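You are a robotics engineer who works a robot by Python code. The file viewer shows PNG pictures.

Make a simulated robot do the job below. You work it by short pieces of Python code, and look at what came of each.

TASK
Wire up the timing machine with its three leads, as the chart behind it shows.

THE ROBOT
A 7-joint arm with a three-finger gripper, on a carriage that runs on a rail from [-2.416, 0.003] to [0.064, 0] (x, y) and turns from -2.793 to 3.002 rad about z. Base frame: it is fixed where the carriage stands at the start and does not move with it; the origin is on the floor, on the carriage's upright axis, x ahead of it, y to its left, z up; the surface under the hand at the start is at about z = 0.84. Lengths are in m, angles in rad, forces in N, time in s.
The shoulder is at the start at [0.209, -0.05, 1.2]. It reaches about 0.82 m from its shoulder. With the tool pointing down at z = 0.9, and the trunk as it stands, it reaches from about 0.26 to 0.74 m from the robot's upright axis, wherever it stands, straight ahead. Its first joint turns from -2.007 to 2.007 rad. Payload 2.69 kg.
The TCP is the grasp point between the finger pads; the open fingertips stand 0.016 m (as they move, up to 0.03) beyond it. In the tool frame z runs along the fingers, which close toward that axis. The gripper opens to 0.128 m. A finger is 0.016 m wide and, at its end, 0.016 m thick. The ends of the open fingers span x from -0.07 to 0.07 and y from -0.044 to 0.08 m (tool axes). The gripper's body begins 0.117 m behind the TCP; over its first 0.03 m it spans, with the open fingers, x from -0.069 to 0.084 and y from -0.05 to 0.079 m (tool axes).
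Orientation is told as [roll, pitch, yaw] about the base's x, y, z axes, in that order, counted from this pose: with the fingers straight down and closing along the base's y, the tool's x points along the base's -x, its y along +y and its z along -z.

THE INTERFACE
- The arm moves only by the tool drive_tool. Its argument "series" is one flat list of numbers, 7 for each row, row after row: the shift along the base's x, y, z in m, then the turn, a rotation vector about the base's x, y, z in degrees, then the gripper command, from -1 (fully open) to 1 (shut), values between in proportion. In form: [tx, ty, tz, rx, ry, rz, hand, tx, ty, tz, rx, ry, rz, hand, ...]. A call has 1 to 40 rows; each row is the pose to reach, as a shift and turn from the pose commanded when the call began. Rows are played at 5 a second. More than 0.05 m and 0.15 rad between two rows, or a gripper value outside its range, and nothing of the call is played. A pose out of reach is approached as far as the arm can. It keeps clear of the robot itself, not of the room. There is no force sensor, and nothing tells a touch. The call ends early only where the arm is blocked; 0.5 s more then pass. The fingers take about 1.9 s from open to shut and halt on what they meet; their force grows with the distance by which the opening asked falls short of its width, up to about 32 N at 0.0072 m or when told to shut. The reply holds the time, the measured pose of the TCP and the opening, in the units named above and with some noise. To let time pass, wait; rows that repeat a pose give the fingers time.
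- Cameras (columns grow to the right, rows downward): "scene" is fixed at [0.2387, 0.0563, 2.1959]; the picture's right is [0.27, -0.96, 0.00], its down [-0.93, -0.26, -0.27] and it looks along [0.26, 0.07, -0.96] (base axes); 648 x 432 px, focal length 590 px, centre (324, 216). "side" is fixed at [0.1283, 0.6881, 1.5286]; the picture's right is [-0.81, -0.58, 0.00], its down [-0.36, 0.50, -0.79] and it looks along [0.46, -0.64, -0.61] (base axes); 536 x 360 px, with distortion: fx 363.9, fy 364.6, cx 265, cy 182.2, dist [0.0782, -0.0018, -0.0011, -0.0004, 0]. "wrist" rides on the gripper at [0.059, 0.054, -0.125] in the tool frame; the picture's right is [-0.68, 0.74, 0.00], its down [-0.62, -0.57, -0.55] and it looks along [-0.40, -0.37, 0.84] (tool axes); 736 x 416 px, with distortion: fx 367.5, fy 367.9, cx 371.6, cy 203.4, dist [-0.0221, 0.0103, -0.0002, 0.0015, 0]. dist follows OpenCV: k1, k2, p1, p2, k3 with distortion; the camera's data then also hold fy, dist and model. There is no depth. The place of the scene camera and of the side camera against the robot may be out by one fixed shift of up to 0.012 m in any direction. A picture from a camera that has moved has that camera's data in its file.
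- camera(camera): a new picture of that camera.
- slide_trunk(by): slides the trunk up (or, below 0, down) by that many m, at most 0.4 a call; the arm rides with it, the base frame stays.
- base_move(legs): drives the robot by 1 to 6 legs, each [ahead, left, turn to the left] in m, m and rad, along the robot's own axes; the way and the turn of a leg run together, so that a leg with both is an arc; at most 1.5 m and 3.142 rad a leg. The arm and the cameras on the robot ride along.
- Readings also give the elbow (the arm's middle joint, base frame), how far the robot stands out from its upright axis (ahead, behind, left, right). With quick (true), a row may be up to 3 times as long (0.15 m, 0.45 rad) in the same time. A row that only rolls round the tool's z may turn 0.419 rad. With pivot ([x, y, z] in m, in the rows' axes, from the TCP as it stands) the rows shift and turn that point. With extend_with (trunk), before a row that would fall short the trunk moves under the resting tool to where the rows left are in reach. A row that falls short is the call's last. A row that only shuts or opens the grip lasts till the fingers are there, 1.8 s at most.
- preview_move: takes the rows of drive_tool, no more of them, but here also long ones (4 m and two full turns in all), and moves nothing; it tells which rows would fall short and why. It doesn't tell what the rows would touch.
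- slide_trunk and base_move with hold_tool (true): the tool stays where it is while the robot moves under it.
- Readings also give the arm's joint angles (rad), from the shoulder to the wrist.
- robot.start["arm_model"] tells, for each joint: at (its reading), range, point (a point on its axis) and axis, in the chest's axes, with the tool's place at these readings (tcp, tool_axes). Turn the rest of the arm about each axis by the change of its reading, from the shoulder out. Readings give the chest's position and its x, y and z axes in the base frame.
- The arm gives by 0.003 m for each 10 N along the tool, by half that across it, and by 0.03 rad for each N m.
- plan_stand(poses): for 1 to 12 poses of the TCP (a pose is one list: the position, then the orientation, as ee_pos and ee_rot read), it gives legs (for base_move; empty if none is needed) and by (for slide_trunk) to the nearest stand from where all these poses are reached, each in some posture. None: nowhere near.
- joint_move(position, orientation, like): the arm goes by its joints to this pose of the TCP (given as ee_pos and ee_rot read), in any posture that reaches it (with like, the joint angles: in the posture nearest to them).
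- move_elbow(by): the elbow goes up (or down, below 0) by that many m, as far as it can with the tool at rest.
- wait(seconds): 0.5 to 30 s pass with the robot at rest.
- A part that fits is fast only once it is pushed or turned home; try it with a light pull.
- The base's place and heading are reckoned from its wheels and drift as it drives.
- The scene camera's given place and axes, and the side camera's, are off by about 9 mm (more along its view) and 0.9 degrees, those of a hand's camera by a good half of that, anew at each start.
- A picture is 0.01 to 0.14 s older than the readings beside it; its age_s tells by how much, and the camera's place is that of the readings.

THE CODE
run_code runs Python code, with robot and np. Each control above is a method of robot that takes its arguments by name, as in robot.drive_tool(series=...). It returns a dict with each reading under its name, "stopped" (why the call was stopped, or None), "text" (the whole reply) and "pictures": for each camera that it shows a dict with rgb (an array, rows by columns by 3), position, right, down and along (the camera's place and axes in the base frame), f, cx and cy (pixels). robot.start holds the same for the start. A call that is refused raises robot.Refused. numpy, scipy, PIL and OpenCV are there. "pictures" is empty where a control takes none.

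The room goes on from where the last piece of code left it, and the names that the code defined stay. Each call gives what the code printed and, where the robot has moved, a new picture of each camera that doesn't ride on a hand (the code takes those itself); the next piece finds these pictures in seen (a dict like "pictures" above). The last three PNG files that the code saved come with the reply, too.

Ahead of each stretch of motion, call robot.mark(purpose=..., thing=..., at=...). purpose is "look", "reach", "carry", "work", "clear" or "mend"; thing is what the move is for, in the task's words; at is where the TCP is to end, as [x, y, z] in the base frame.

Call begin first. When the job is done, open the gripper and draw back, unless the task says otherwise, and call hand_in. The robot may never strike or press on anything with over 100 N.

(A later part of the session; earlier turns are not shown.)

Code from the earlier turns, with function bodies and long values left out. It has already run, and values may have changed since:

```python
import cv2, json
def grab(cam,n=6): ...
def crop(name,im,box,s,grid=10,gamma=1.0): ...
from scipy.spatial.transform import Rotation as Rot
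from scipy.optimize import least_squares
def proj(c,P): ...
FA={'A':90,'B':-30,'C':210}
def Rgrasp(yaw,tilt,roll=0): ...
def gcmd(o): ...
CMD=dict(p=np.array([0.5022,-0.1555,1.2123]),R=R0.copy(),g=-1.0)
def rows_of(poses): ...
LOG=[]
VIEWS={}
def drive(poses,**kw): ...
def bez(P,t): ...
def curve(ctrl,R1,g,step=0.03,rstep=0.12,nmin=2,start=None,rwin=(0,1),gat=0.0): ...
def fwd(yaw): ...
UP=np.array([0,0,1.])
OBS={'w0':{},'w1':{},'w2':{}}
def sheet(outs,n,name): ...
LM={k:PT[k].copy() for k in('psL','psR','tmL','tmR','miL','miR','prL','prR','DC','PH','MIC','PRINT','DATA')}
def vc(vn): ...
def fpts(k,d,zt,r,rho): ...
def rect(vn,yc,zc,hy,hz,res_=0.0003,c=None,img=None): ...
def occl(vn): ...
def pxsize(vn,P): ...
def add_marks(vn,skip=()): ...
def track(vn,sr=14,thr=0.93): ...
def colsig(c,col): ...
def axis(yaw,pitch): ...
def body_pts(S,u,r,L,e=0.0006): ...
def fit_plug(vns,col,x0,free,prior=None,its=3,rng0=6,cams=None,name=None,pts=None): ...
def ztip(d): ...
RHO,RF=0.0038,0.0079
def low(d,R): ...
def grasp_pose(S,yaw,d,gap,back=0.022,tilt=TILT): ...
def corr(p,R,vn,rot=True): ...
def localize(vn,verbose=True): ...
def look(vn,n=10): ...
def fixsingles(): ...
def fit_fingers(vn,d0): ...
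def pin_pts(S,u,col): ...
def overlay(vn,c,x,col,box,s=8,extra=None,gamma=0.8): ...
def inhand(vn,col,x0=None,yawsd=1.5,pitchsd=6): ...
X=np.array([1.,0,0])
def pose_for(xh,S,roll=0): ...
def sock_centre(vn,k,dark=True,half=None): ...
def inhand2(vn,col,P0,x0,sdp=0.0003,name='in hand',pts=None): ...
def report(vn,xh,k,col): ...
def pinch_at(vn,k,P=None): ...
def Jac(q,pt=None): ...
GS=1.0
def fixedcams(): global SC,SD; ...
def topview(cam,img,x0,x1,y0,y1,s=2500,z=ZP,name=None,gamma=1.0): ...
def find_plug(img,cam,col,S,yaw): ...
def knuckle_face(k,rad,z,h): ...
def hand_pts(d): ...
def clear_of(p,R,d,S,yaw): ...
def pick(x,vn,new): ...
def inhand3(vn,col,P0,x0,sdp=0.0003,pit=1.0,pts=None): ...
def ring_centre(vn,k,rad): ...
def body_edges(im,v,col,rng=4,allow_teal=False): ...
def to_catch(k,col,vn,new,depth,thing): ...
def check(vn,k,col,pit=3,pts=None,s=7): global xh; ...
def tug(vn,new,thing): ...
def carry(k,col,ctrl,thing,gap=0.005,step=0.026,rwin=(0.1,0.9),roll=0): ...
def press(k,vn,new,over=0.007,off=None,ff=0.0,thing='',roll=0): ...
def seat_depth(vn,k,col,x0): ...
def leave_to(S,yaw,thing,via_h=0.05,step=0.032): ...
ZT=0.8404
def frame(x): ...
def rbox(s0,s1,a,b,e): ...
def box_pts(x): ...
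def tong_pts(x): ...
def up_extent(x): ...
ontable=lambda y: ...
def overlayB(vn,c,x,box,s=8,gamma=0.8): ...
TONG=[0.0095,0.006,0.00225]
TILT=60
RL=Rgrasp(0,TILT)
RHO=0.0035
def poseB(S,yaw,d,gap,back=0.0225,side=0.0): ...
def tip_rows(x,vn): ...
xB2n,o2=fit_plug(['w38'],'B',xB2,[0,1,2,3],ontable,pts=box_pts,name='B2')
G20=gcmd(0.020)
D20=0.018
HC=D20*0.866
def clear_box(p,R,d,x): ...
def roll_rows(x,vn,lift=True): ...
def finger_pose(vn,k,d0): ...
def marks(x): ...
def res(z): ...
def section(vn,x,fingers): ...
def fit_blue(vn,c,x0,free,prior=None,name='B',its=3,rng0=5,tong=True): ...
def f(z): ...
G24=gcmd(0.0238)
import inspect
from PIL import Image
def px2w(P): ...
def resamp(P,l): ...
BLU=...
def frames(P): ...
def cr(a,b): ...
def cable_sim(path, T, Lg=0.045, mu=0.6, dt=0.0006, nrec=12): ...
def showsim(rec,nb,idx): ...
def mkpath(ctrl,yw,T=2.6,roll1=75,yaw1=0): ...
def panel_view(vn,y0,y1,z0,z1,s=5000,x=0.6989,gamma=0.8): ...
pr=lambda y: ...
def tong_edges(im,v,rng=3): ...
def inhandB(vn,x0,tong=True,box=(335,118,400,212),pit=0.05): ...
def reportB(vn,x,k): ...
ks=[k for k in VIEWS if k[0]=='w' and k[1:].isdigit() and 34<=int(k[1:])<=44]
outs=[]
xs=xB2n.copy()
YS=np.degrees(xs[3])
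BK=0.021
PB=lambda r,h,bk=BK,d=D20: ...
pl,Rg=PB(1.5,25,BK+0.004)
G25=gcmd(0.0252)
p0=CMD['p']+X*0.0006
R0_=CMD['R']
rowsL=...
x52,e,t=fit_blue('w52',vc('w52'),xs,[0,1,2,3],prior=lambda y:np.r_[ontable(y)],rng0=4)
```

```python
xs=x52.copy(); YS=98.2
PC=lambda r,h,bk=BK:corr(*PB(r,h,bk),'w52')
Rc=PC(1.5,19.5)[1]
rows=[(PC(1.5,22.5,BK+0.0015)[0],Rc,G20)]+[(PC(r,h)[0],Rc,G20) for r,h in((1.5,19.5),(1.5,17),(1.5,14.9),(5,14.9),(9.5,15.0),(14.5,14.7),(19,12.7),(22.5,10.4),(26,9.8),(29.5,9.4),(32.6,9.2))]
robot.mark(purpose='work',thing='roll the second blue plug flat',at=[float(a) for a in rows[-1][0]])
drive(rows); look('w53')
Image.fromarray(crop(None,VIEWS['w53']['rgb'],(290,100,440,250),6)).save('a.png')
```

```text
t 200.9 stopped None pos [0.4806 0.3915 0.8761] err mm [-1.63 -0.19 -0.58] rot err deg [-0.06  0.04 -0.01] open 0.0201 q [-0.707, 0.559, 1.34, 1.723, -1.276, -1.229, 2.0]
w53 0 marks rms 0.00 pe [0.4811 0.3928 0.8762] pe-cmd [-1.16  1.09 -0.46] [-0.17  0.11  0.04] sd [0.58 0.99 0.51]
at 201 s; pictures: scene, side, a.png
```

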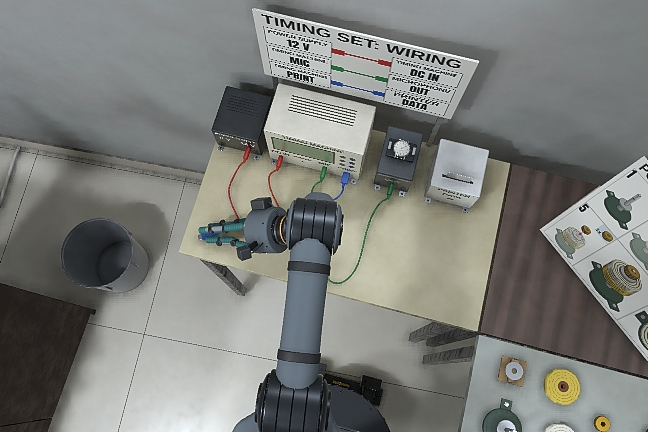

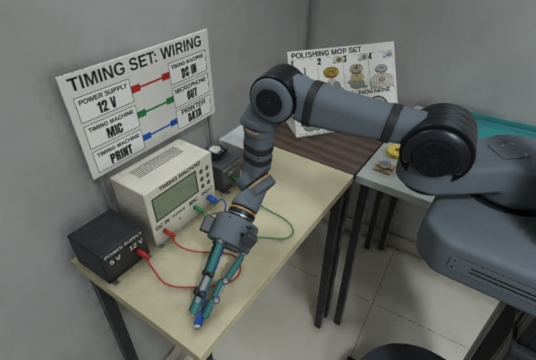

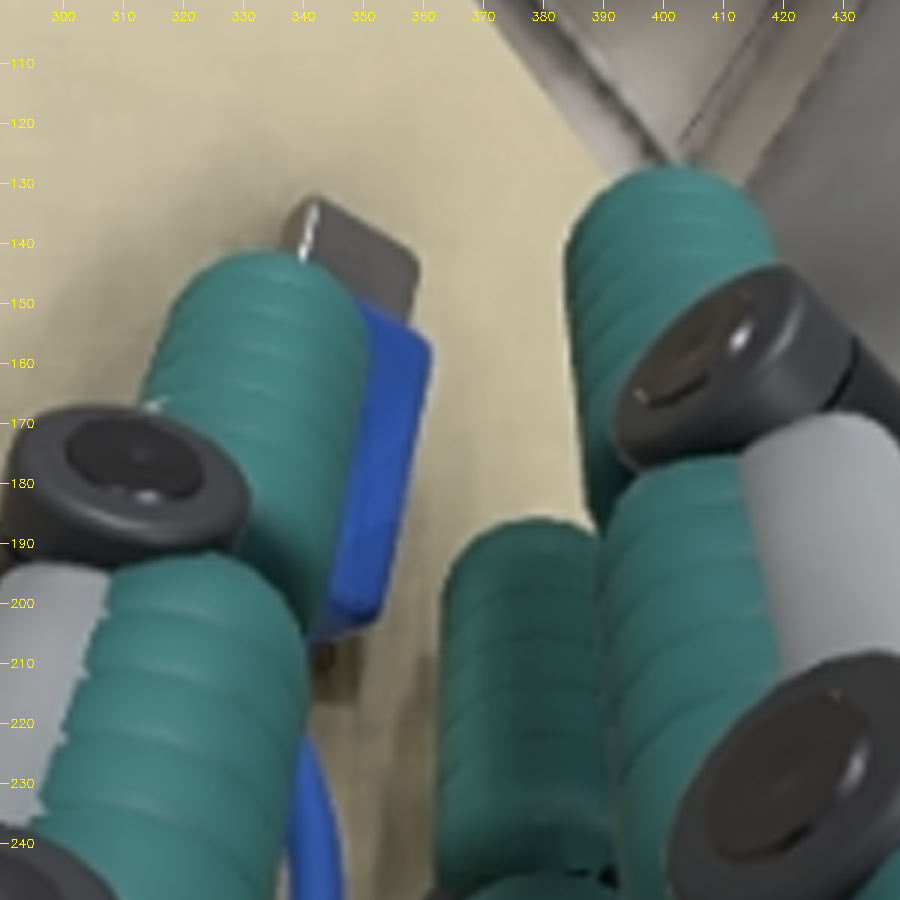

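```python
x0=xs.copy(); x0[:3]=[0.470,0.429,0.846]; x0[3]=np.radians(113); x0[8]=np.radians(172); x0[5]=0.0084; x0[7]=0.0042
cw=vc('w53')
# start from hand-picked corners of the tongue and the body
def res(z):
    y=x0.copy(); y[[0,1,2,3,4,8]]=z; F=frame(y); s=np.sign(F[:,1]@np.array([-1,0,0])); u=np.sign(F[2,2])
    P=y[:3]+np.array([[0.0089,s*0.0055,u*0.0019],[0.0089,-s*0.0055,u*0.0019],[-0.001,-s*0.0079,u*0.0037],[-0.027,-s*0.0079,u*0.0037]])@F.T
    return np.r_[(proj(cw,P)-np.array([[342.3,132.6],[358.8,143.5],[361,157],[352.5,201]])).ravel(),ontable(y),y[4]/0.05]
s=least_squares(res,x0[[0,1,2,3,4,8]],x_scale=[.001]*3+[.03]*3); x0[[0,1,2,3,4,8]]=s.x; print(np.round(s.fun,1))
x53,e,t=fit_blue('w53',cw,x0,[0,1,2,3,4,8],prior=lambda y:np.r_[ontable(y),y[4]/0.04],rng0=3)
v=VIEWS['w53']; Rh=v['Re']@RL.T; print('in hand',np.round(Rh.T@(x53[:3]-v['pe'])*1e3,1), 'hand yaw',np.degrees(np.arctan2(Rh[1,0],Rh[0,0])))
fs=[(k,finger_pose('w53',k,0.018)) for k in 'BC']
Image.fromarray(section('w53',x53,fs)).save('a.png')
Image.fromarray(overlayB('w53',cw,x53,(300,110,420,240),8)).save('b.png')
print('clear',clear_box(v['pe'],v['Re'],0.018,x53))
```

```text
[-0.5 -0.5  0.4 -1.1  0.6  1.1 -0.3  0.4 -0.  -1.7]
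B S [0.4678 0.4253 0.8447] yaw 114.8 pitch -1.6 roll 178.8 rms 0.23 70 41 sd [ 0.1  0.2  0.2  6.1  8.5 22.2]
in hand [ 34.2   8.5 -31.4] hand yaw 98.3552478085618
B [18.  28.7] 30
C [17.9 28.3] 30
clear 0.00028926398386598646
at 201 s; pictures: a.png, b.png
```

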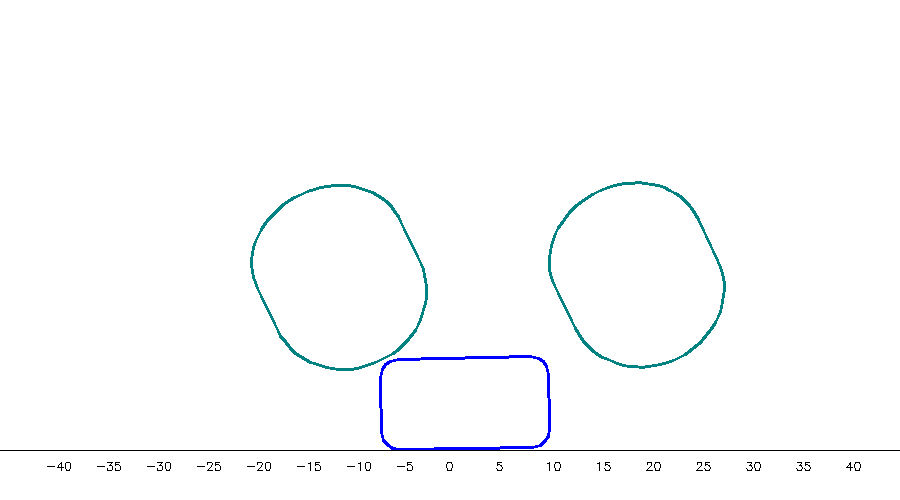

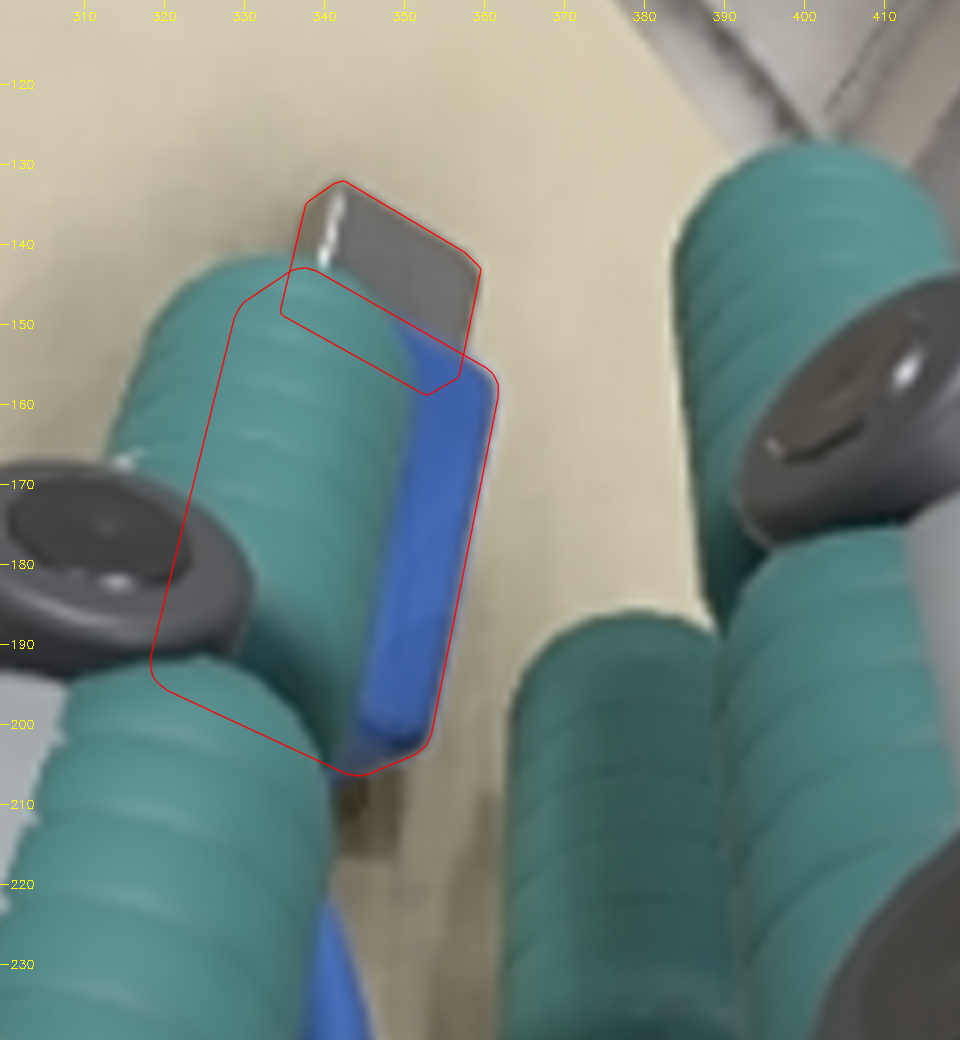

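```python
def poseBtip(x,al,lat,h,yaw,d=0.020):
    "hand pose with the left fingertip at (along, left, height) of plug x, in mm"
    R=Rgrasp(yaw,TILT); f=fwd(np.degrees(x[3])); l=np.array([-f[1],f[0],0]); a=np.radians(FA['B'])
    p=x[:3]+f*al*1e-3+l*lat*1e-3-R@np.array([d*np.cos(a),d*np.sin(a),ztip(d)-RHO]); p[2]=ZT+h*1e-3+low(d,R); return p,R
xf=x53.copy(); xf[4]=0; xf[8]=np.pi; xf[2]=ZT+0.0042
W_=[(-15.0,13.3,7.5,100.5),(-17.3,13.7,7.3,104),(-19.5,14.5,6.5,107.5),(-20.5,15.7,5.0,109.5),(-20.7,16.8,2.8,109.5),(-20.7,17.2,0.9,109.5),(-20.7,17.2,0.3,109.5)]
off=np.array([0.0,0.0009,0.0004]); rows=[]
for w_ in W_:
    p,R=poseBtip(xf,*w_); rows.append((p-off,R,G24)); print(np.round((p-off-CMD['p'])*1e3,1),'clear %.1f'%(clear_box(p,R,0.020,xf)*1e3))
print(robot.preview_move(series=rows_of(rows))['text'])
am=robot.start['arm_model']; r=LOG[-1]; print({k:r[k] for k in r if k not in('text','pictures')}); print(am)
```

```text
[-0.1 -0.2 -0.4] clear 1.0
[ 1.3 -1.2 -0.6] clear 1.0
[ 2.2 -2.2 -1.4] clear 0.9
[ 1.9 -2.9 -2.9] clear 0.9
[ 1.  -3.5 -5.1] clear 0.9
[ 0.6 -3.7 -7. ] clear 0.9
[ 0.6 -3.7 -7.6] clear 0.9
every row is in reach
{'stopped': None, 'time': 200.9, 'ee_pos': [0.4806, 0.3915, 0.8761], 'ee_rot': [1.045, -0.002, 0.145], 'opening': 0.0201, 'joint angles': [-0.707, 0.559, 1.34, 1.723, -1.276, -1.229, 2.0], 'elbow': [0.4654, 0.1438, 1.2492], "joints allow a turn about the tool's z of": [1.047, -6.109], 'trunk travel left (down, up)': [-0.837, 0.153], 'robot x, y, heading': [0.0003, -0.0005, -0.002], 'stands out': [0.572, 2.626, 0.43, 0.218], 'chest position': [-0.0009, -0.0007, 1.2165], 'chest axes': [[1.0, 0.0, 0.0001], [0.0, 1.0, 0.0001], [-0.0001, -0.0001, 1.0]]}
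{'at': [0.32533, 0.0178, 0.14783, 1.60134, -0.50388, 1.66784, -0.84701], 'range': [[-1.95477, 1.95477], [-2.35619, 2.35619], [-0.31416, 2.70526], [0.03491, 2.56563], [-2.86234, 2.86234], [-2.86234, 2.86234], [-3.00197, 3.00197]], 'point': [[0.06, 0.0, -0.1], [0.2088, -0.0502, -0.02], [0.2088, -0.0502, 0.0], [0.2813, -0.0761, 0.2789], [0.3563, -0.1029, 0.3002], [0.5032, -0.1554, 0.2721], [0.5032, -0.1554, 0.2021]], 'axis': [[0.0, 0.0, -1.0], [0.0, 0.0, -1.0], [0.3365, 0.9417, 0.0], [0.3365, 0.9417, 0.0], [0.9267, -0.3312, -0.1775], [0.6488, 0.5735, -0.5002], [0.0, 0.0, -1.0]], 'slides': [False, False, False, False, False, False, False], 'tcp': [0.5032, -0.1554, -0.0079], 'tool_axes': [[-1.0, 0.0, 0.0], [0.0, 1.0, 0.0], [0.0, 0.0, -1.0]]}
at 201 s; pictures: scene, side
```

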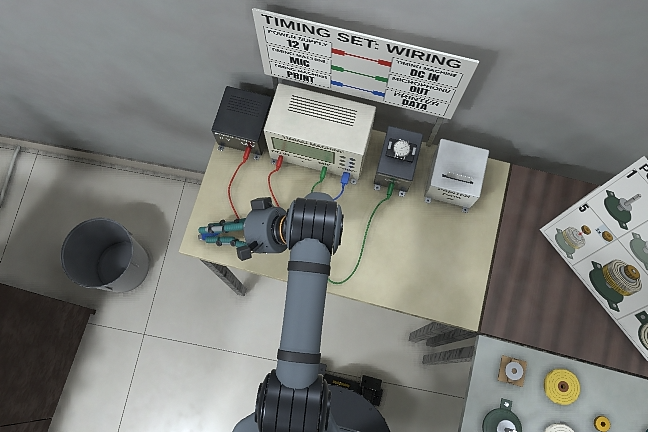

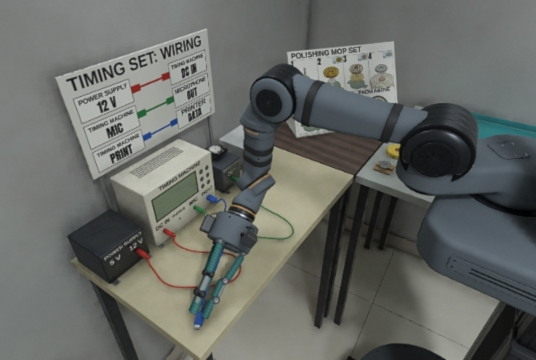

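```python
robot.mark(purpose='reach',thing='blue lead, second plug',at=[float(a) for a in rows[-1][0]])
drive(rows); look('w54')
cw=vc('w54')
Image.fromarray(overlayB('w54',cw,xf,(300,110,420,240),8)).save('b.png')
```

```text
t 202.4 stopped None pos [0.4836 0.3852 0.87  ] err mm [ 0.73 -2.79  0.94] rot err deg [ 0.1   0.03 -0.19] open 0.0234 q [-0.592, 0.405, 1.41, 1.487, -1.491, -1.295, 2.204]
w54 0 marks rms 0.00 pe [0.4828 0.3871 0.8702] pe-cmd [-0.07 -0.94  1.12] [-0.05 -0.02 -0.18] sd [0.71 1.44 0.51]
at 202 s; pictures: scene, side, b.png
```

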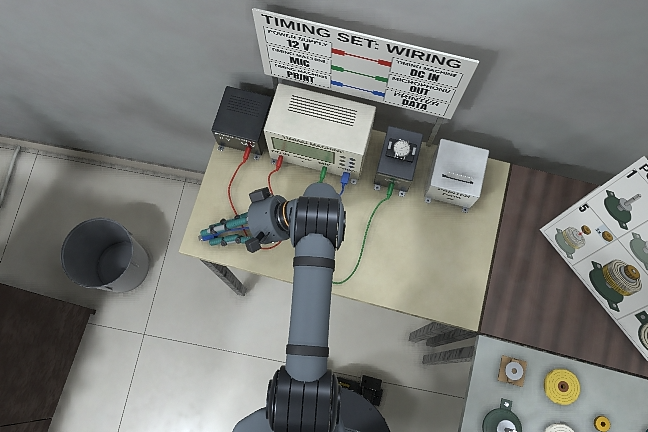

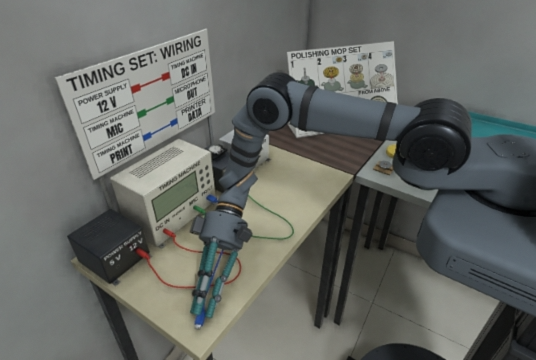

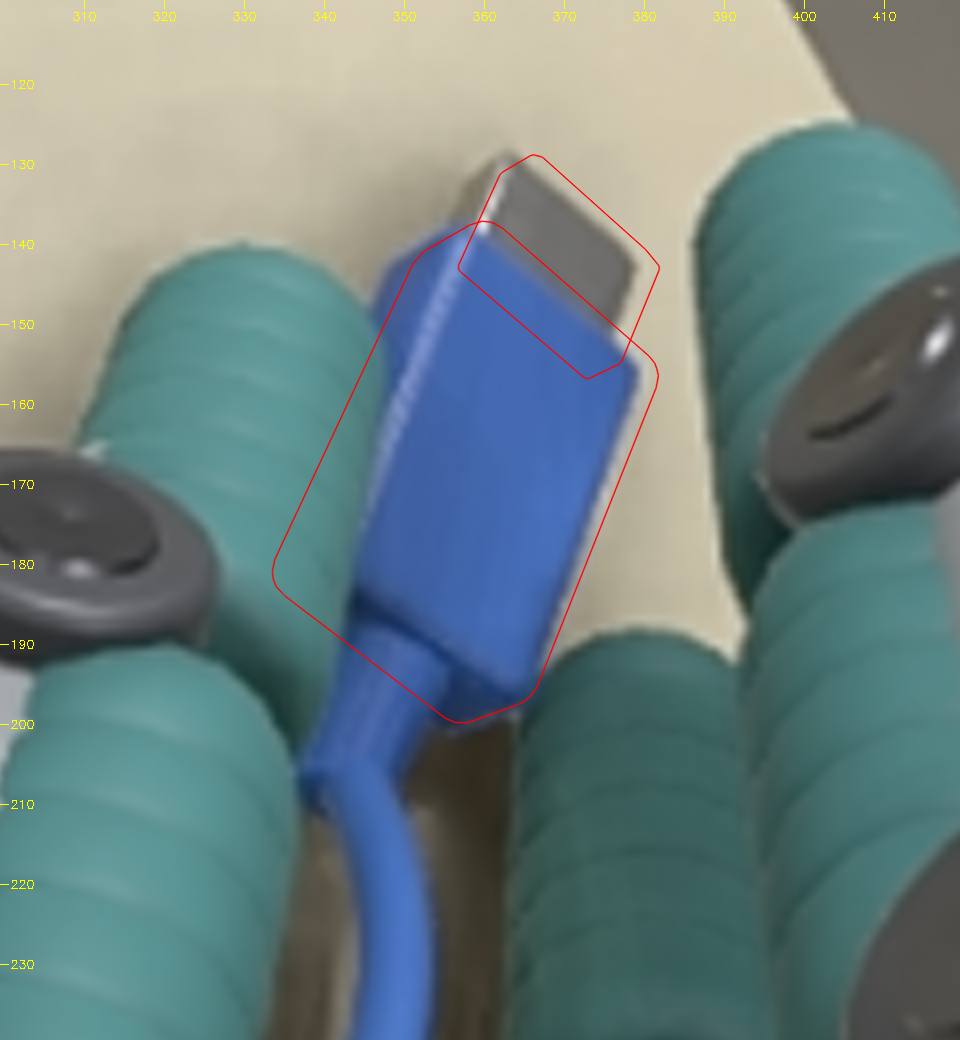

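```python
x0=xf.copy(); x0[0]-=0.001; x0[3]+=0.03
x54,e,t=fit_blue('w54',cw,x0,[0,1,2,3,4,8],prior=lambda y:np.r_[ontable(y),y[4]/0.04],rng0=4)
v=VIEWS['w54']; Rh=v['Re']@RL.T; hy=np.arctan2(Rh[1,0],Rh[0,0]); print('in hand',np.round(Rh.T@(x54[:3]-v['pe'])*1e3,1), 'rel yaw',np.degrees(x54[3]-hy))
fs=[(k,finger_pose('w54',k,0.020)) for k in 'BC']
for k,z in fs:
    a=np.radians(FA[k]); P=v['pe']+v['Re']@np.array([z[0]*np.cos(a),z[0]*np.sin(a),z[1]-RHO]); f=fwd(np.degrees(x54[3])); print(k,'along %.1f left %.1f height %.1f'%((P-x54[:3])@f*1e3,(P-x54[:3])@np.array([-f[1],f[0],0])*1e3,(P[2]-ZT)*1e3))
Image.fromarray(section('w54',x54,fs)).save('a.png')
Image.fromarray(overlayB('w54',cw,x54,(300,110,420,240),8)).save('b.png')
sd=grab('side',8); Image.fromarray(crop(None,sd['rgb'],(150,120,330,350),4.5)).save('c.png')
```

```text
B S [0.467  0.4234 0.8447] yaw 117.4 pitch -0.0 roll 178.9 rms 0.21 91 38 sd [ 0.   0.1  0.1  5.6  7.1 16.6]
in hand [ 39.6   2.9 -25.4] rel yaw 8.122588292984144
B [19.6 28.9] 34
C [19.5 29. ] 13
B along -20.3 left 17.1 height 8.6
C along -25.0 left -16.4 height 8.6
at 202 s; pictures: a.png, b.png, c.png
```

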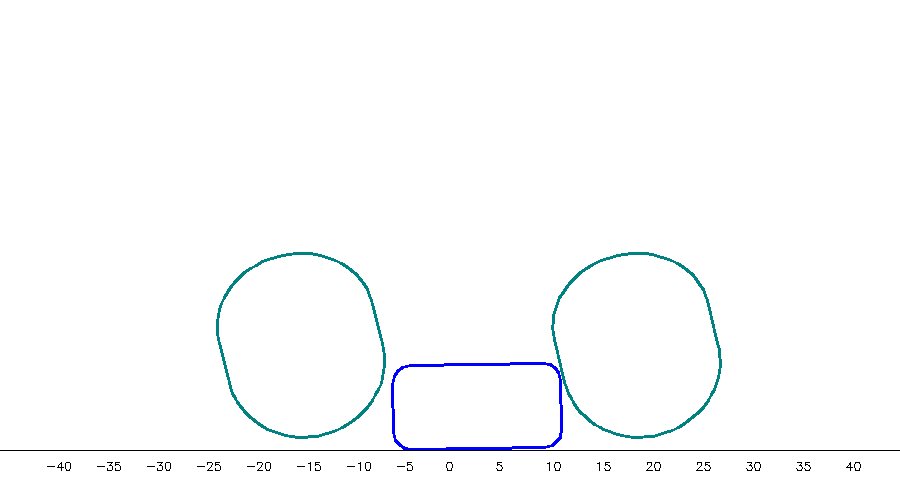

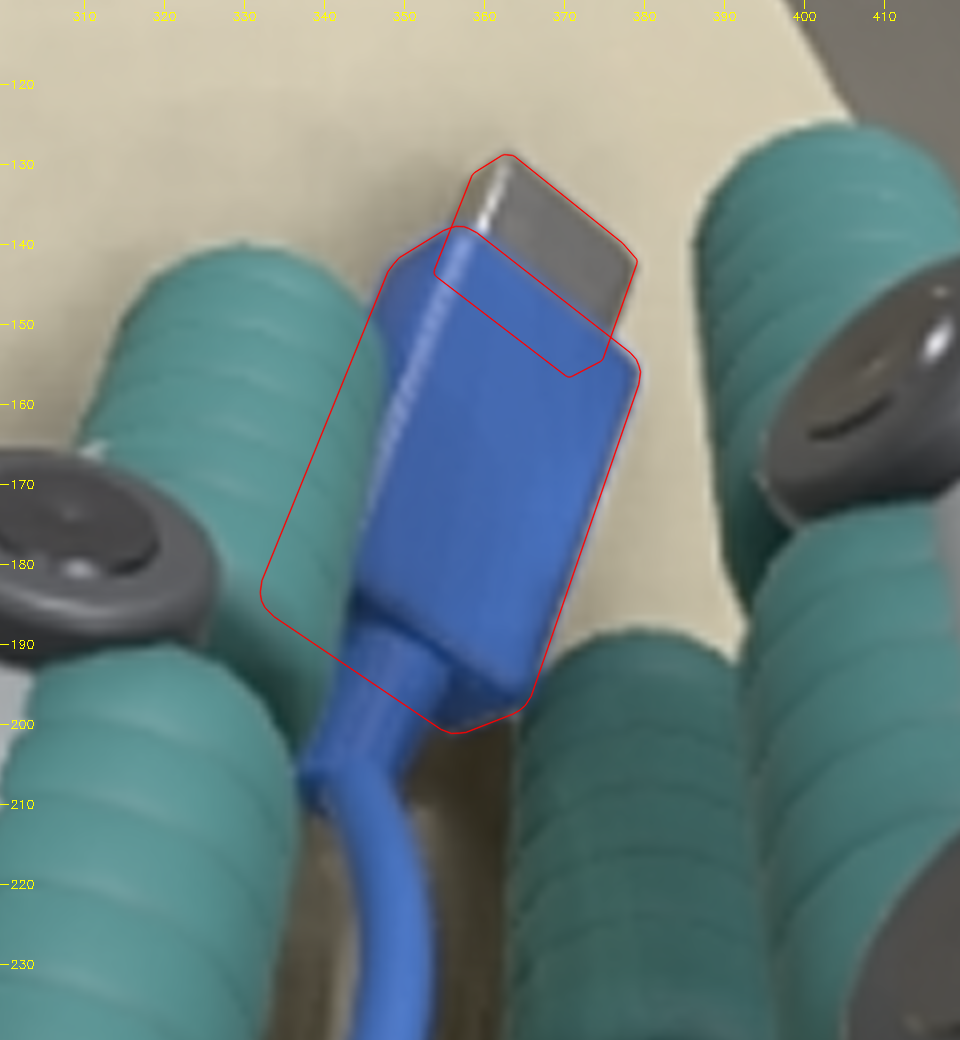

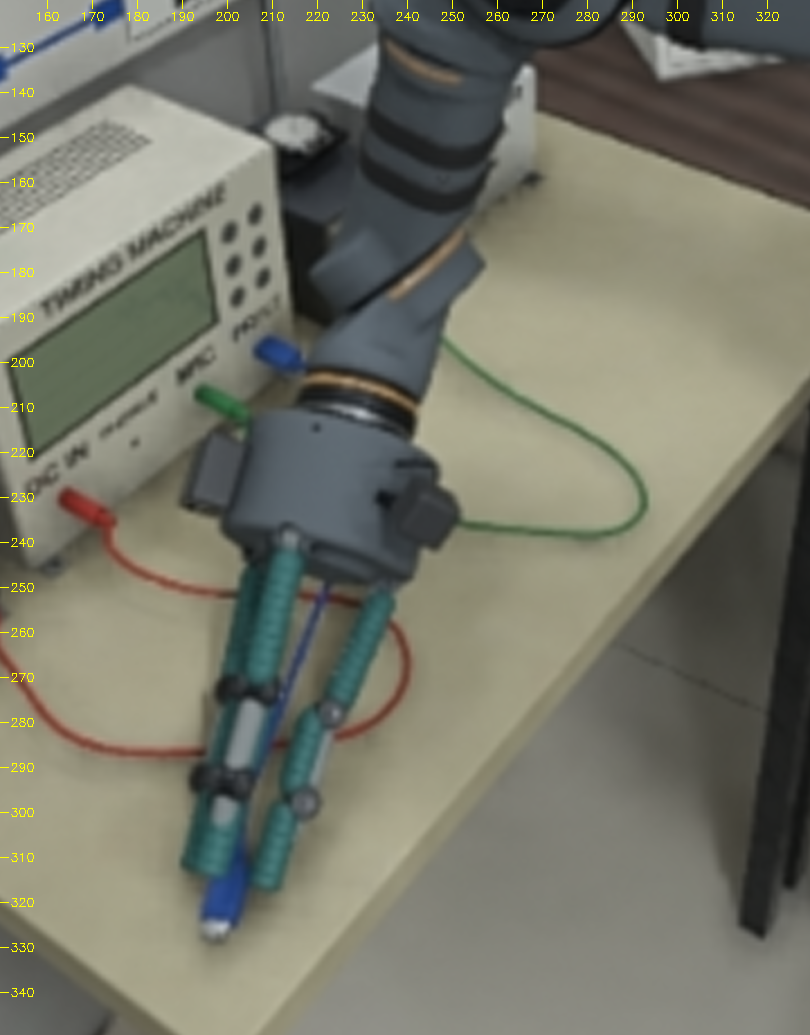

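```python
pv=CMD['p']+CMD['R']@np.array([0,-0.01,0.0254]); Rz=Rot.from_euler('z',3.0,degrees=True).as_matrix()
pc=pv+Rz@(CMD['p']-pv)+fwd(113)*0.0008-UP*0.0014; Rc=Rz@CMD['R']
drive([(pc,Rc,G24),(pc,Rc,GS)]); look('w55')
v=VIEWS['w55']; Rh=v['Re']@RL.T; hy=np.arctan2(Rh[1,0],Rh[0,0])
x55,e,t=fit_blue('w55',vc('w55'),x54,[0,1,2,3,4,8],prior=lambda y:np.r_[ontable(y),y[4]/0.04],rng0=5)
x0=x55.copy(); x0[:3]=Rh.T@(x55[:3]-v['pe']); x0[3]-=hy; print('in hand',np.round(x0[:3]*1e3,1),np.degrees(x0[3]))
xb=inhandB('w55',x0)
```

```text
t 207.7 stopped None pos [0.4833 0.3877 0.8691] err mm [-0.09 -1.35  1.44] rot err deg [ 0.13  0.11 -0.04] open 0.0204 q [-0.565, 0.361, 1.433, 1.41, -1.538, -1.33, 2.271]
w55 0 marks rms 0.00 pe [0.4833 0.3882 0.869 ] pe-cmd [-0.1  -0.89  1.37] [ 0.13 -0.01 -0.06] sd [0.51 0.57 0.5 ]
B S [0.4658 0.4235 0.8448] yaw 119.3 pitch -0.3 roll 178.4 rms 0.27 86 38 sd [ 0.   0.1  0.1  5.9  7.1 15.9]
in hand [ 39.3   2.7 -24.3] 6.817193957203112
B S [ 0.0392  0.0027 -0.0242] yaw 6.8 pitch -0.4 roll 178.5 rms 0.27 85 39 sd [ 0.3  0.2  0.3  5.4  7.  15.5]
at 208 s; pictures: scene, side, a.png
```

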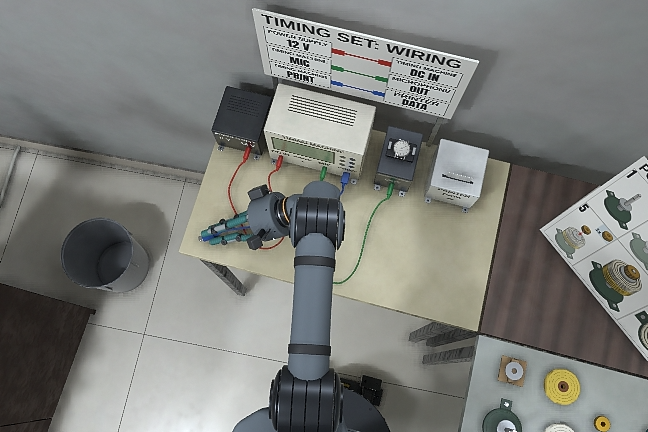

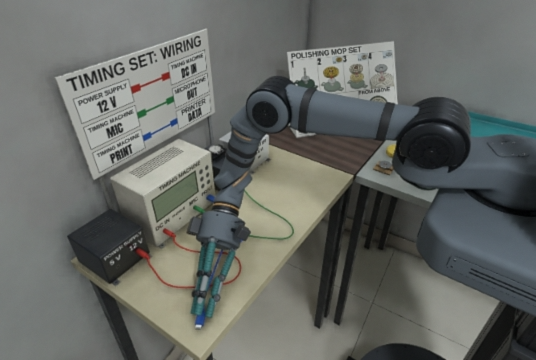

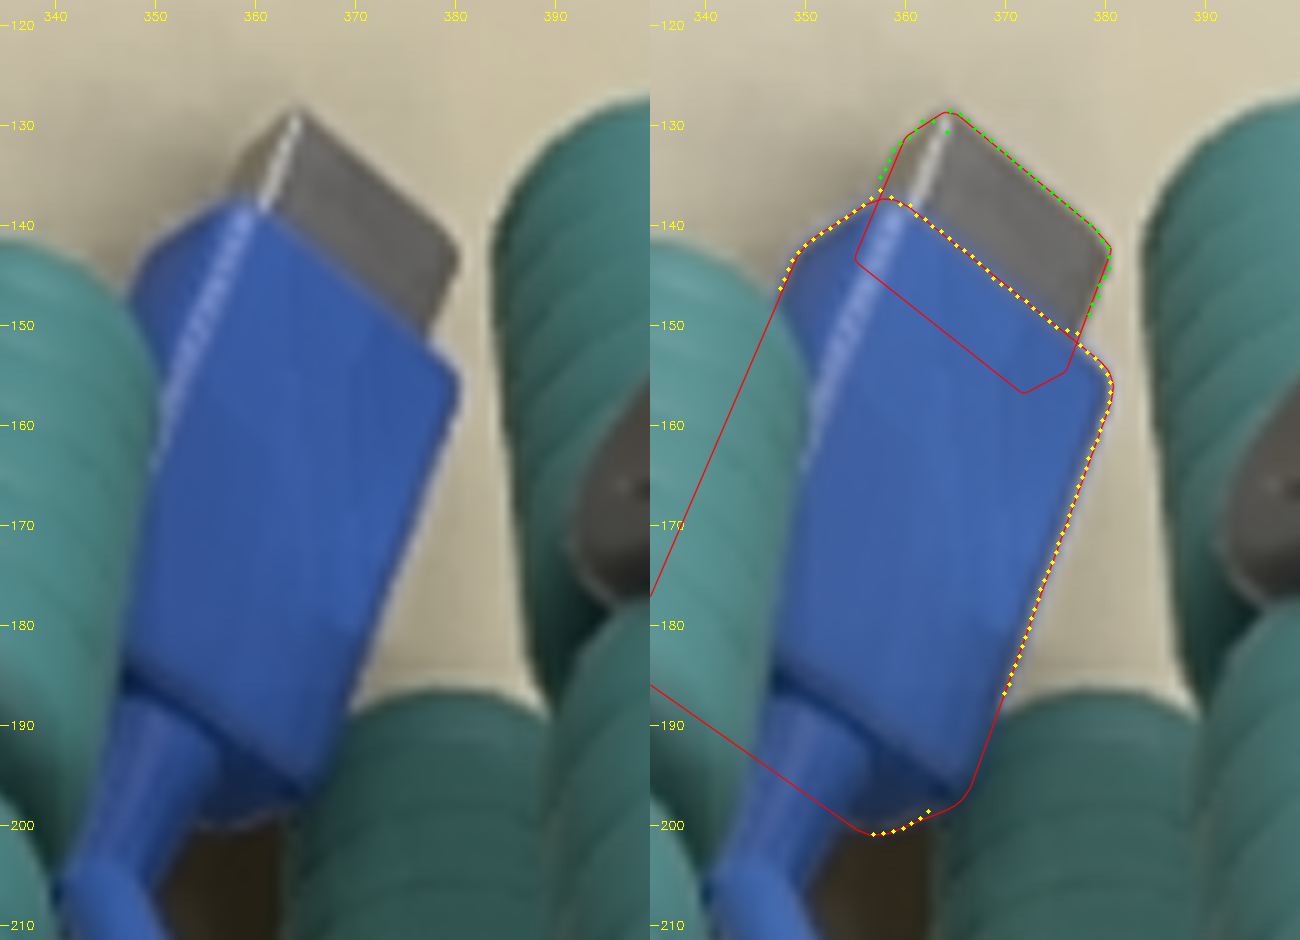

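```python
src=inspect.getsource(cable_sim).replace('def cable_sim(path,T,','def cable_sim2(path,path2,T,').replace("        e=R[:,:,0]*l[:,None]","        if it%10==0: h2=path2(it*dt,P,R)\n        if h2 is not None: P[1]=h2[0]; P[0]=h2[0]+h2[1][:,0]*0.036; R[0]=h2[1]@np.diag([-1,-1,1.]); V[:2]=0; W[0]=0\n        e=R[:,:,0]*l[:,None]")
exec(src)
def mk2(ctrl,yw,T=3.0):
    qa=BLU[0]; qb=x55[:3]-0.038*fwd(119); qb[2]=ZT+0.005
    def path2(t,P,R):
        if t<4: return None
        if t<5: u=min(1,(t-4)/0.7); return qa+(qb-qa)*u,Rot.from_euler('ZX',[98.5+20*u,90*u],degrees=True).as_matrix()
        u=min(1,(t-5)/T); e=0.35*u+0.65*(0.5-0.5*np.cos(np.pi*u)); a=np.clip((e-yw[0])/(yw[1]-yw[0]),0,1)
        return bez([qb]+[np.array(c) for c in ctrl],e),Rot.from_euler('ZX',[118.5*(1-a),90],degrees=True).as_matrix()
    return path2
p1=mkpath([(0.505,0.38,0.90),(0.455,0.35,0.907),(0.44,0.27,0.912),(0.48,0.12,0.912),(0.585,0.134,0.88),(0.66,0.134,0.876)],(0.3,0.9))
E2=[(0.57,-0.1155,0.885),(0.66,-0.1155,0.876)]
outs=[]
def showsim(rec,nb,idx):
    outs=[]
    for i in idx:
        P=rec[i]; o=np.full((230,400,3),255,np.uint8); T=lambda P:np.stack([(0.5-P[...,1])*580,(0.72-P[...,0])*580],-1).astype(np.int32)
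        cv2.polylines(o,[T(np.array([[.72,.468],[.417,.468],[.417,-.2]]))],False,(150,150,150))
        segs=[(P[j:j+2,2].mean(),P[j:j+2],(0,0,255) if j<nb-1 else (255,0,0),6 if j in(0,nb-2) else 3) for j in range(len(P)-1) if j!=nb-1]
        for z,Q,col,w in sorted(segs,key=lambda s:s[0]): g=int(np.clip((z-ZT)*1500,0,220)); cv2.line(o,tuple(map(int,T(Q[0]))),tuple(map(int,T(Q[1]))),(col[0],g,col[2]),w)
        cv2.putText(o,'top %.3f'%P[:nb,2].max(),(20,220),0,0.5,(0,0,0)); cv2.rectangle(o,(0,0),(399,229),(0,0,0)); outs.append(o)
    return outs
for cnd in [([(0.48,0.36,0.93),(0.47,0.15,0.95),(0.48,-0.1,0.93)]+E2,(0.05,0.85)),([(0.48,0.36,0.90),(0.44,0.15,0.90),(0.46,-0.1,0.90)]+E2,(0.2,0.85))]:
    rec,nb,_=cable_sim2(p1,mk2(*cnd),8.4,Lg=0.07,mu=0.5,nrec=28); outs+=showsim(rec,nb,[13,16,19,20,21,22,23,28])
sheet(outs,4,'a.png')
```

```text
at 208 s; pictures: a.png
```

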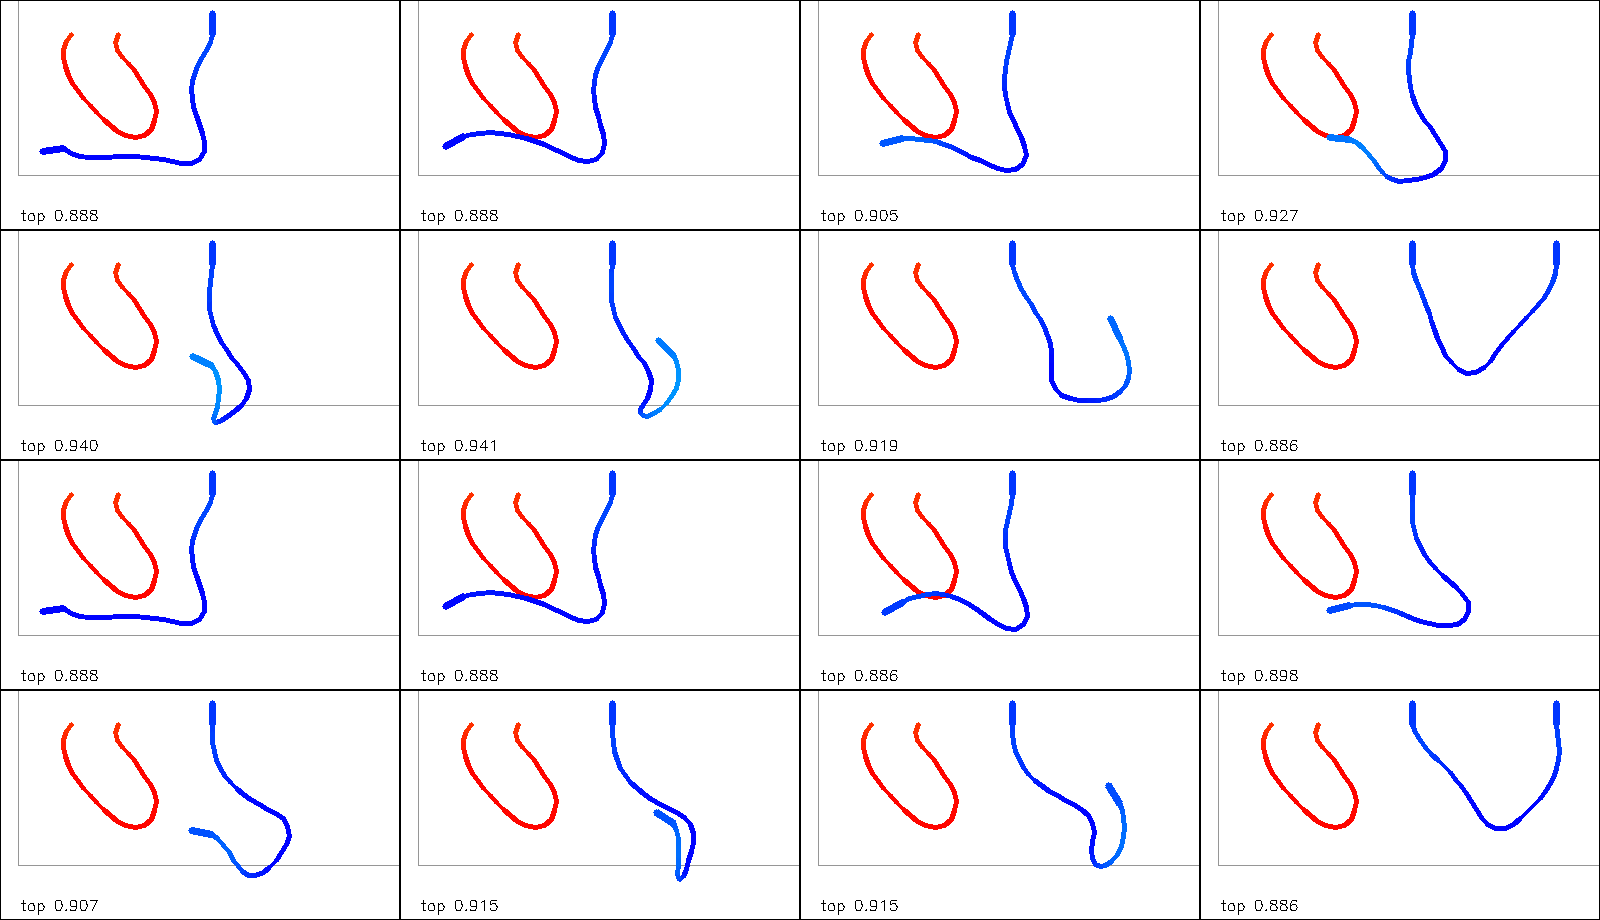

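```python
xh=xb.copy(); xh[:3]=[0.0394,0.0008,-0.0243]; xh[3]=np.radians(2.0); xh[4]=0; xh[8]=np.radians(178.5); ROLL=np.pi-xh[8]
p,R=pose_for(xh,LM['DATA']-X*(TONG[0]+0.007),ROLL); p=p-[0,0.0002,0.0003]; pa=p-X*0.016
ctrl=[[0.487,0.375,0.945],[0.49,0.22,0.975],[0.49,0.02,0.97],[0.52,-0.115,0.94],pa+[-0.045,0,0.006],pa]
rows=curve([np.array(c) for c in ctrl],R,GS,step=0.032,rstep=0.12,rwin=(0.08,0.88))+[(pa+X*0.007,R,GS),(pa+X*0.0125,R,GS),(p,R,GS)]
t=robot.preview_move(series=rows_of(rows))['text']; print(len(rows),t)
for q,Rq,g in rows[::2]: print(np.round(q,3),'wrist',np.round(q-0.28*Rq[:,2],3))
assert t.startswith('every')
robot.mark(purpose='carry',thing='blue lead, plug for DATA',at=[float(a) for a in pose_for(xh,LM['DATA'],ROLL)[0]])
drive(rows); look('w56',20)
Image.fromarray(np.clip(VIEWS['w56']['rgb'],0,255).astype(np.uint8)).resize((1472,832),Image.LANCZOS).save('b.png')
xb=inhandB('w56',xh); xb=inhandB('w56',xb); reportB('w56',xb,'DATA')
```

```text
29 every row is in reach
[0.484 0.386 0.877] wrist [0.577 0.162 1.017]
[0.485 0.371 0.899] wrist [0.565 0.142 1.039]
[0.486 0.339 0.92 ] wrist [0.532 0.101 1.06 ]
[0.488 0.295 0.936] wrist [0.49  0.052 1.075]
[0.49  0.241 0.947] wrist [0.442 0.003 1.086]
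[0.494 0.181 0.954] wrist [ 0.393 -0.041  1.092]
[0.5   0.118 0.955] wrist [ 0.35  -0.074  1.094]
[0.508 0.056 0.953] wrist [ 0.319 -0.097  1.091]
[ 0.521 -0.003  0.946] wrist [ 0.303 -0.111  1.085]
[ 0.538 -0.054  0.936] wrist [ 0.304 -0.118  1.075]
[ 0.563 -0.092  0.922] wrist [ 0.322 -0.117  1.062]
[ 0.593 -0.111  0.909] wrist [ 0.35  -0.107  1.049]
[ 0.618 -0.116  0.901] wrist [ 0.376 -0.111  1.042]
[ 0.635 -0.116  0.9  ] wrist [ 0.392 -0.111  1.04 ]
[ 0.644 -0.116  0.9  ] wrist [ 0.401 -0.111  1.04 ]
t 216.6 stopped None pos [ 0.6437 -0.1146  0.8994] err mm [-0.09  1.15 -0.31] rot err deg [-0.08 -0.27  0.26] open 0.0204 q [-0.635, 1.396, 1.251, 1.99, -0.337, -1.326, 1.897]
w56 24 marks rms 0.09 pe [ 0.6437 -0.1145  0.8996] pe-cmd [-0.12  1.29 -0.09] [-0.06 -0.24  0.19] sd [0.15 0.08 0.12]
B S [ 0.0401  0.0016 -0.0249] yaw 4.8 pitch 0.0 roll 178.7 rms 0.21 87 30 sd [ 0.4  0.2  0.4  6.7  7.6 16.4]
B S [ 0.0401  0.0016 -0.0249] yaw 4.8 pitch -0.0 roll 178.7 rms 0.22 87 30 sd [ 0.4  0.2  0.4  6.6  7.6 16.3]
shoulder-socket [-15.14   2.    -0.84] tip [-6.26  2.46 -0.79] yaw 3.0 pitch 0.3 roll 180.1
top finger to panel mm 18.8
at 218 s; pictures: scene, side, b.png, a.png
```

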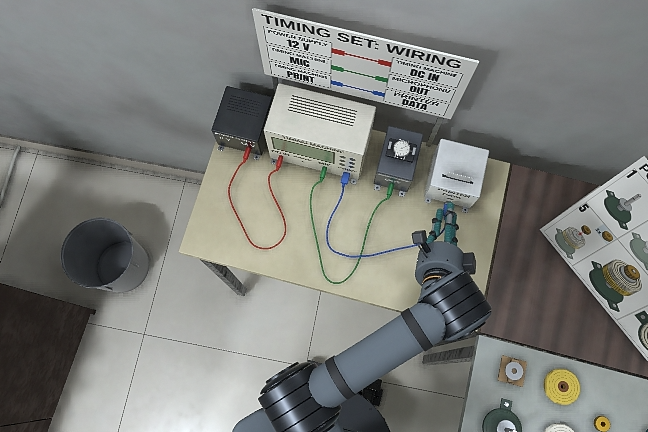

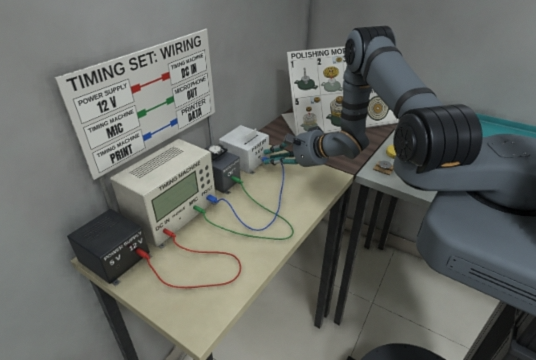

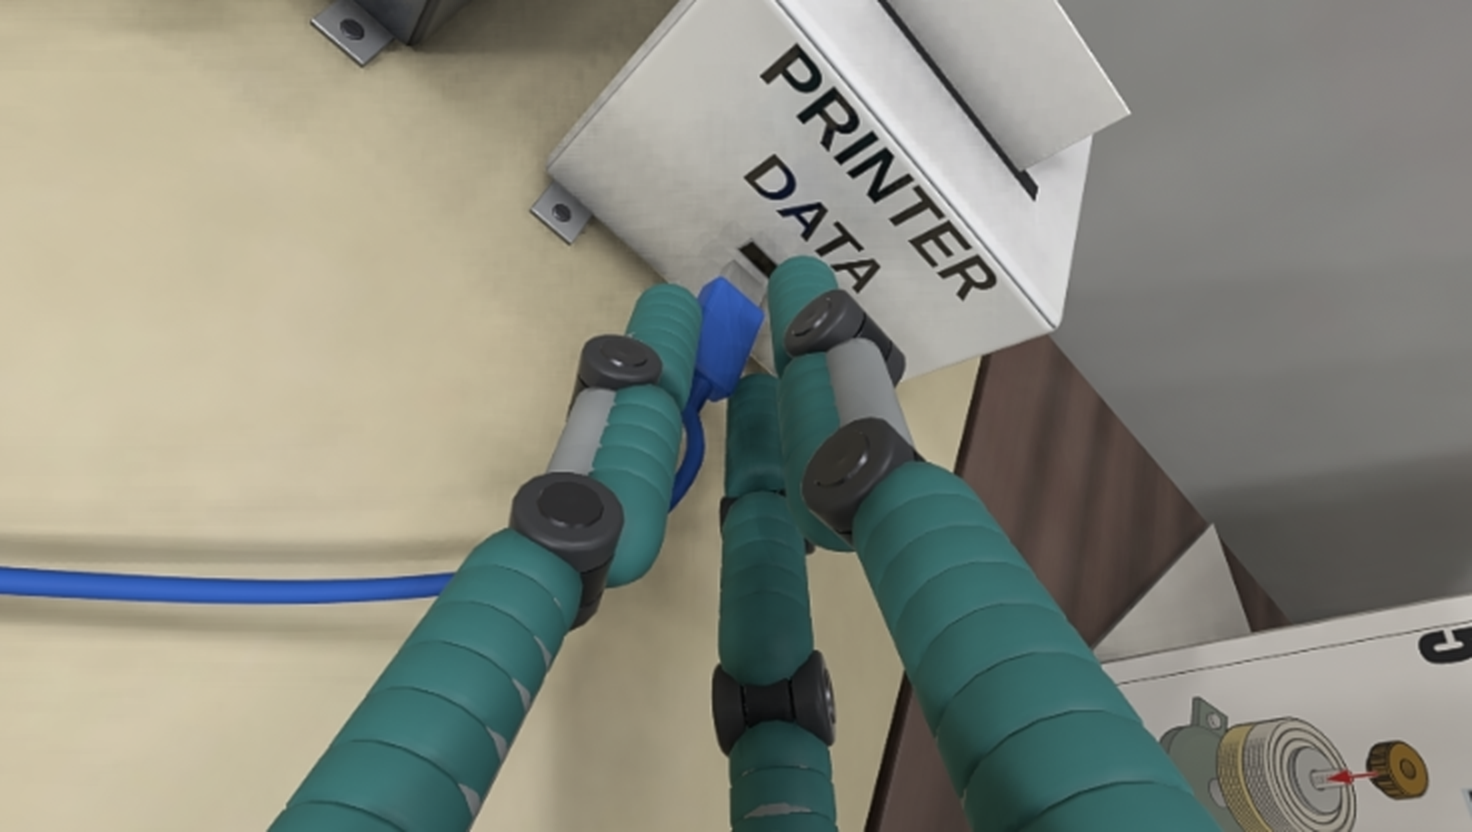

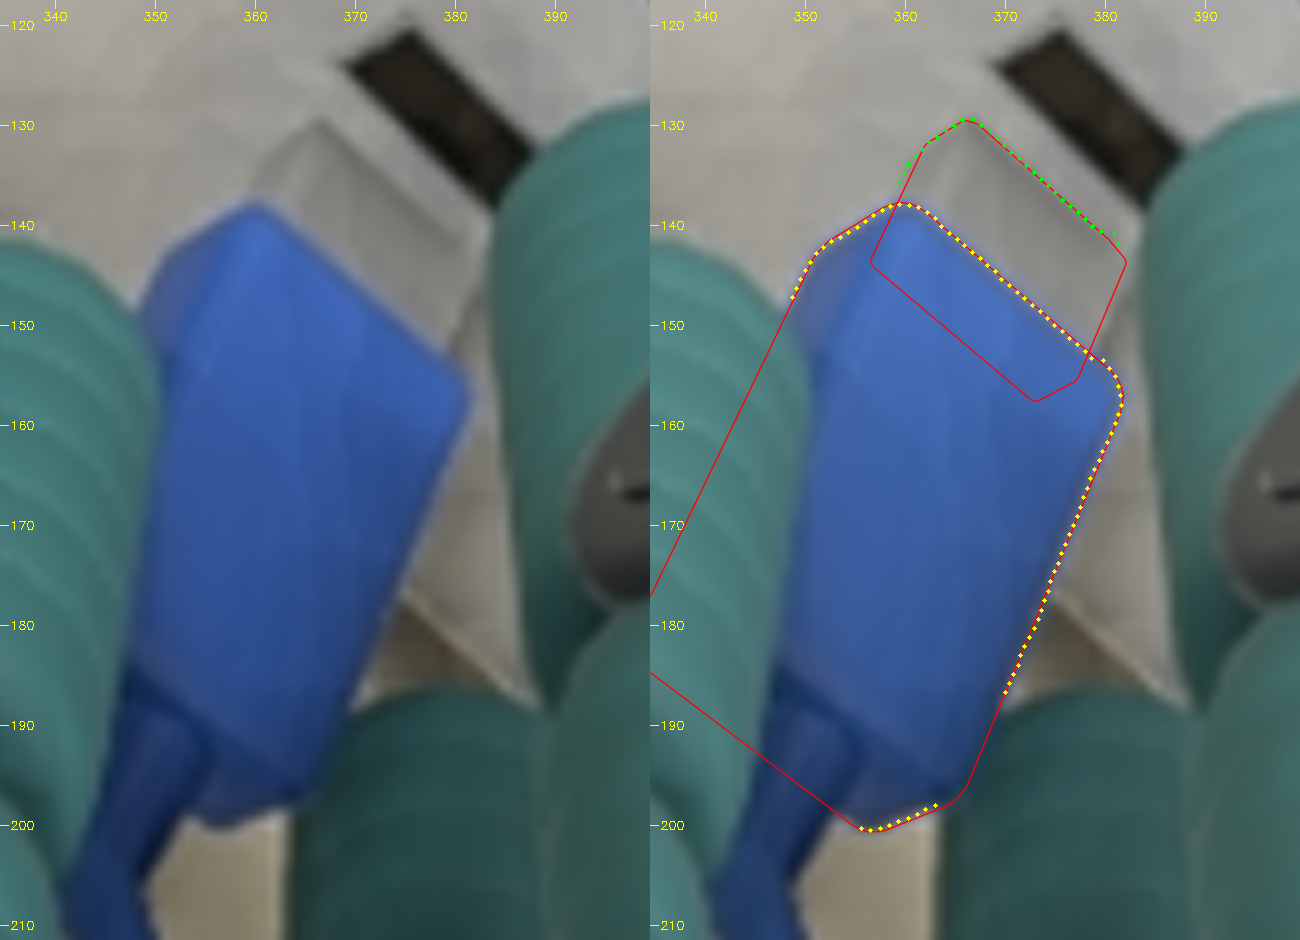

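```python
print(LM['DATA'])
Image.fromarray(panel_view('w56',-0.131,-0.099,0.862,0.890,s=25000,x=LM['DATA'][0])).save('a.png')
Image.fromarray(panel_view('w56',-0.18,-0.05,0.83,0.94,s=7000,x=LM['DATA'][0])).save('b.png')
P=np.array([LM[k] for k in OBS['w56'] if k in LM]); print(np.round(P,4))
```

```text
[ 0.6991 -0.1155  0.8757]
[[ 0.6991 -0.1088  0.8757]
 [ 0.6991 -0.1401  0.8956]
 [ 0.6991 -0.0942  0.9215]
 [ 0.6991 -0.1254  0.9221]
 [ 0.6991 -0.0828  0.9212]
 [ 0.6991 -0.1449  0.9214]
 [ 0.6991 -0.1341  0.9196]
 [ 0.6991 -0.1224  0.8995]
 [ 0.6991 -0.0978  0.8996]
 [ 0.6991 -0.1071  0.9221]
 [ 0.6991 -0.1164  0.9218]
 [ 0.6991 -0.1107  0.8957]
 [ 0.6991 -0.1407  0.9133]
 [ 0.6991 -0.1119  0.914 ]
 [ 0.6991 -0.1008  0.9152]
 [ 0.6991 -0.1131  0.9044]
 [ 0.6991 -0.1284  0.9124]
 [ 0.6991 -0.0975  0.8906]
 [ 0.6991 -0.1527  0.9169]
 [ 0.6991 -0.0885  0.914 ]
 [ 0.6991 -0.0777  0.9137]
 [ 0.6991 -0.1062  0.8879]
 [ 0.6991 -0.0903  0.9047]
 [ 0.6991 -0.1041  0.9062]]
at 218 s; pictures: a.png, b.png
```

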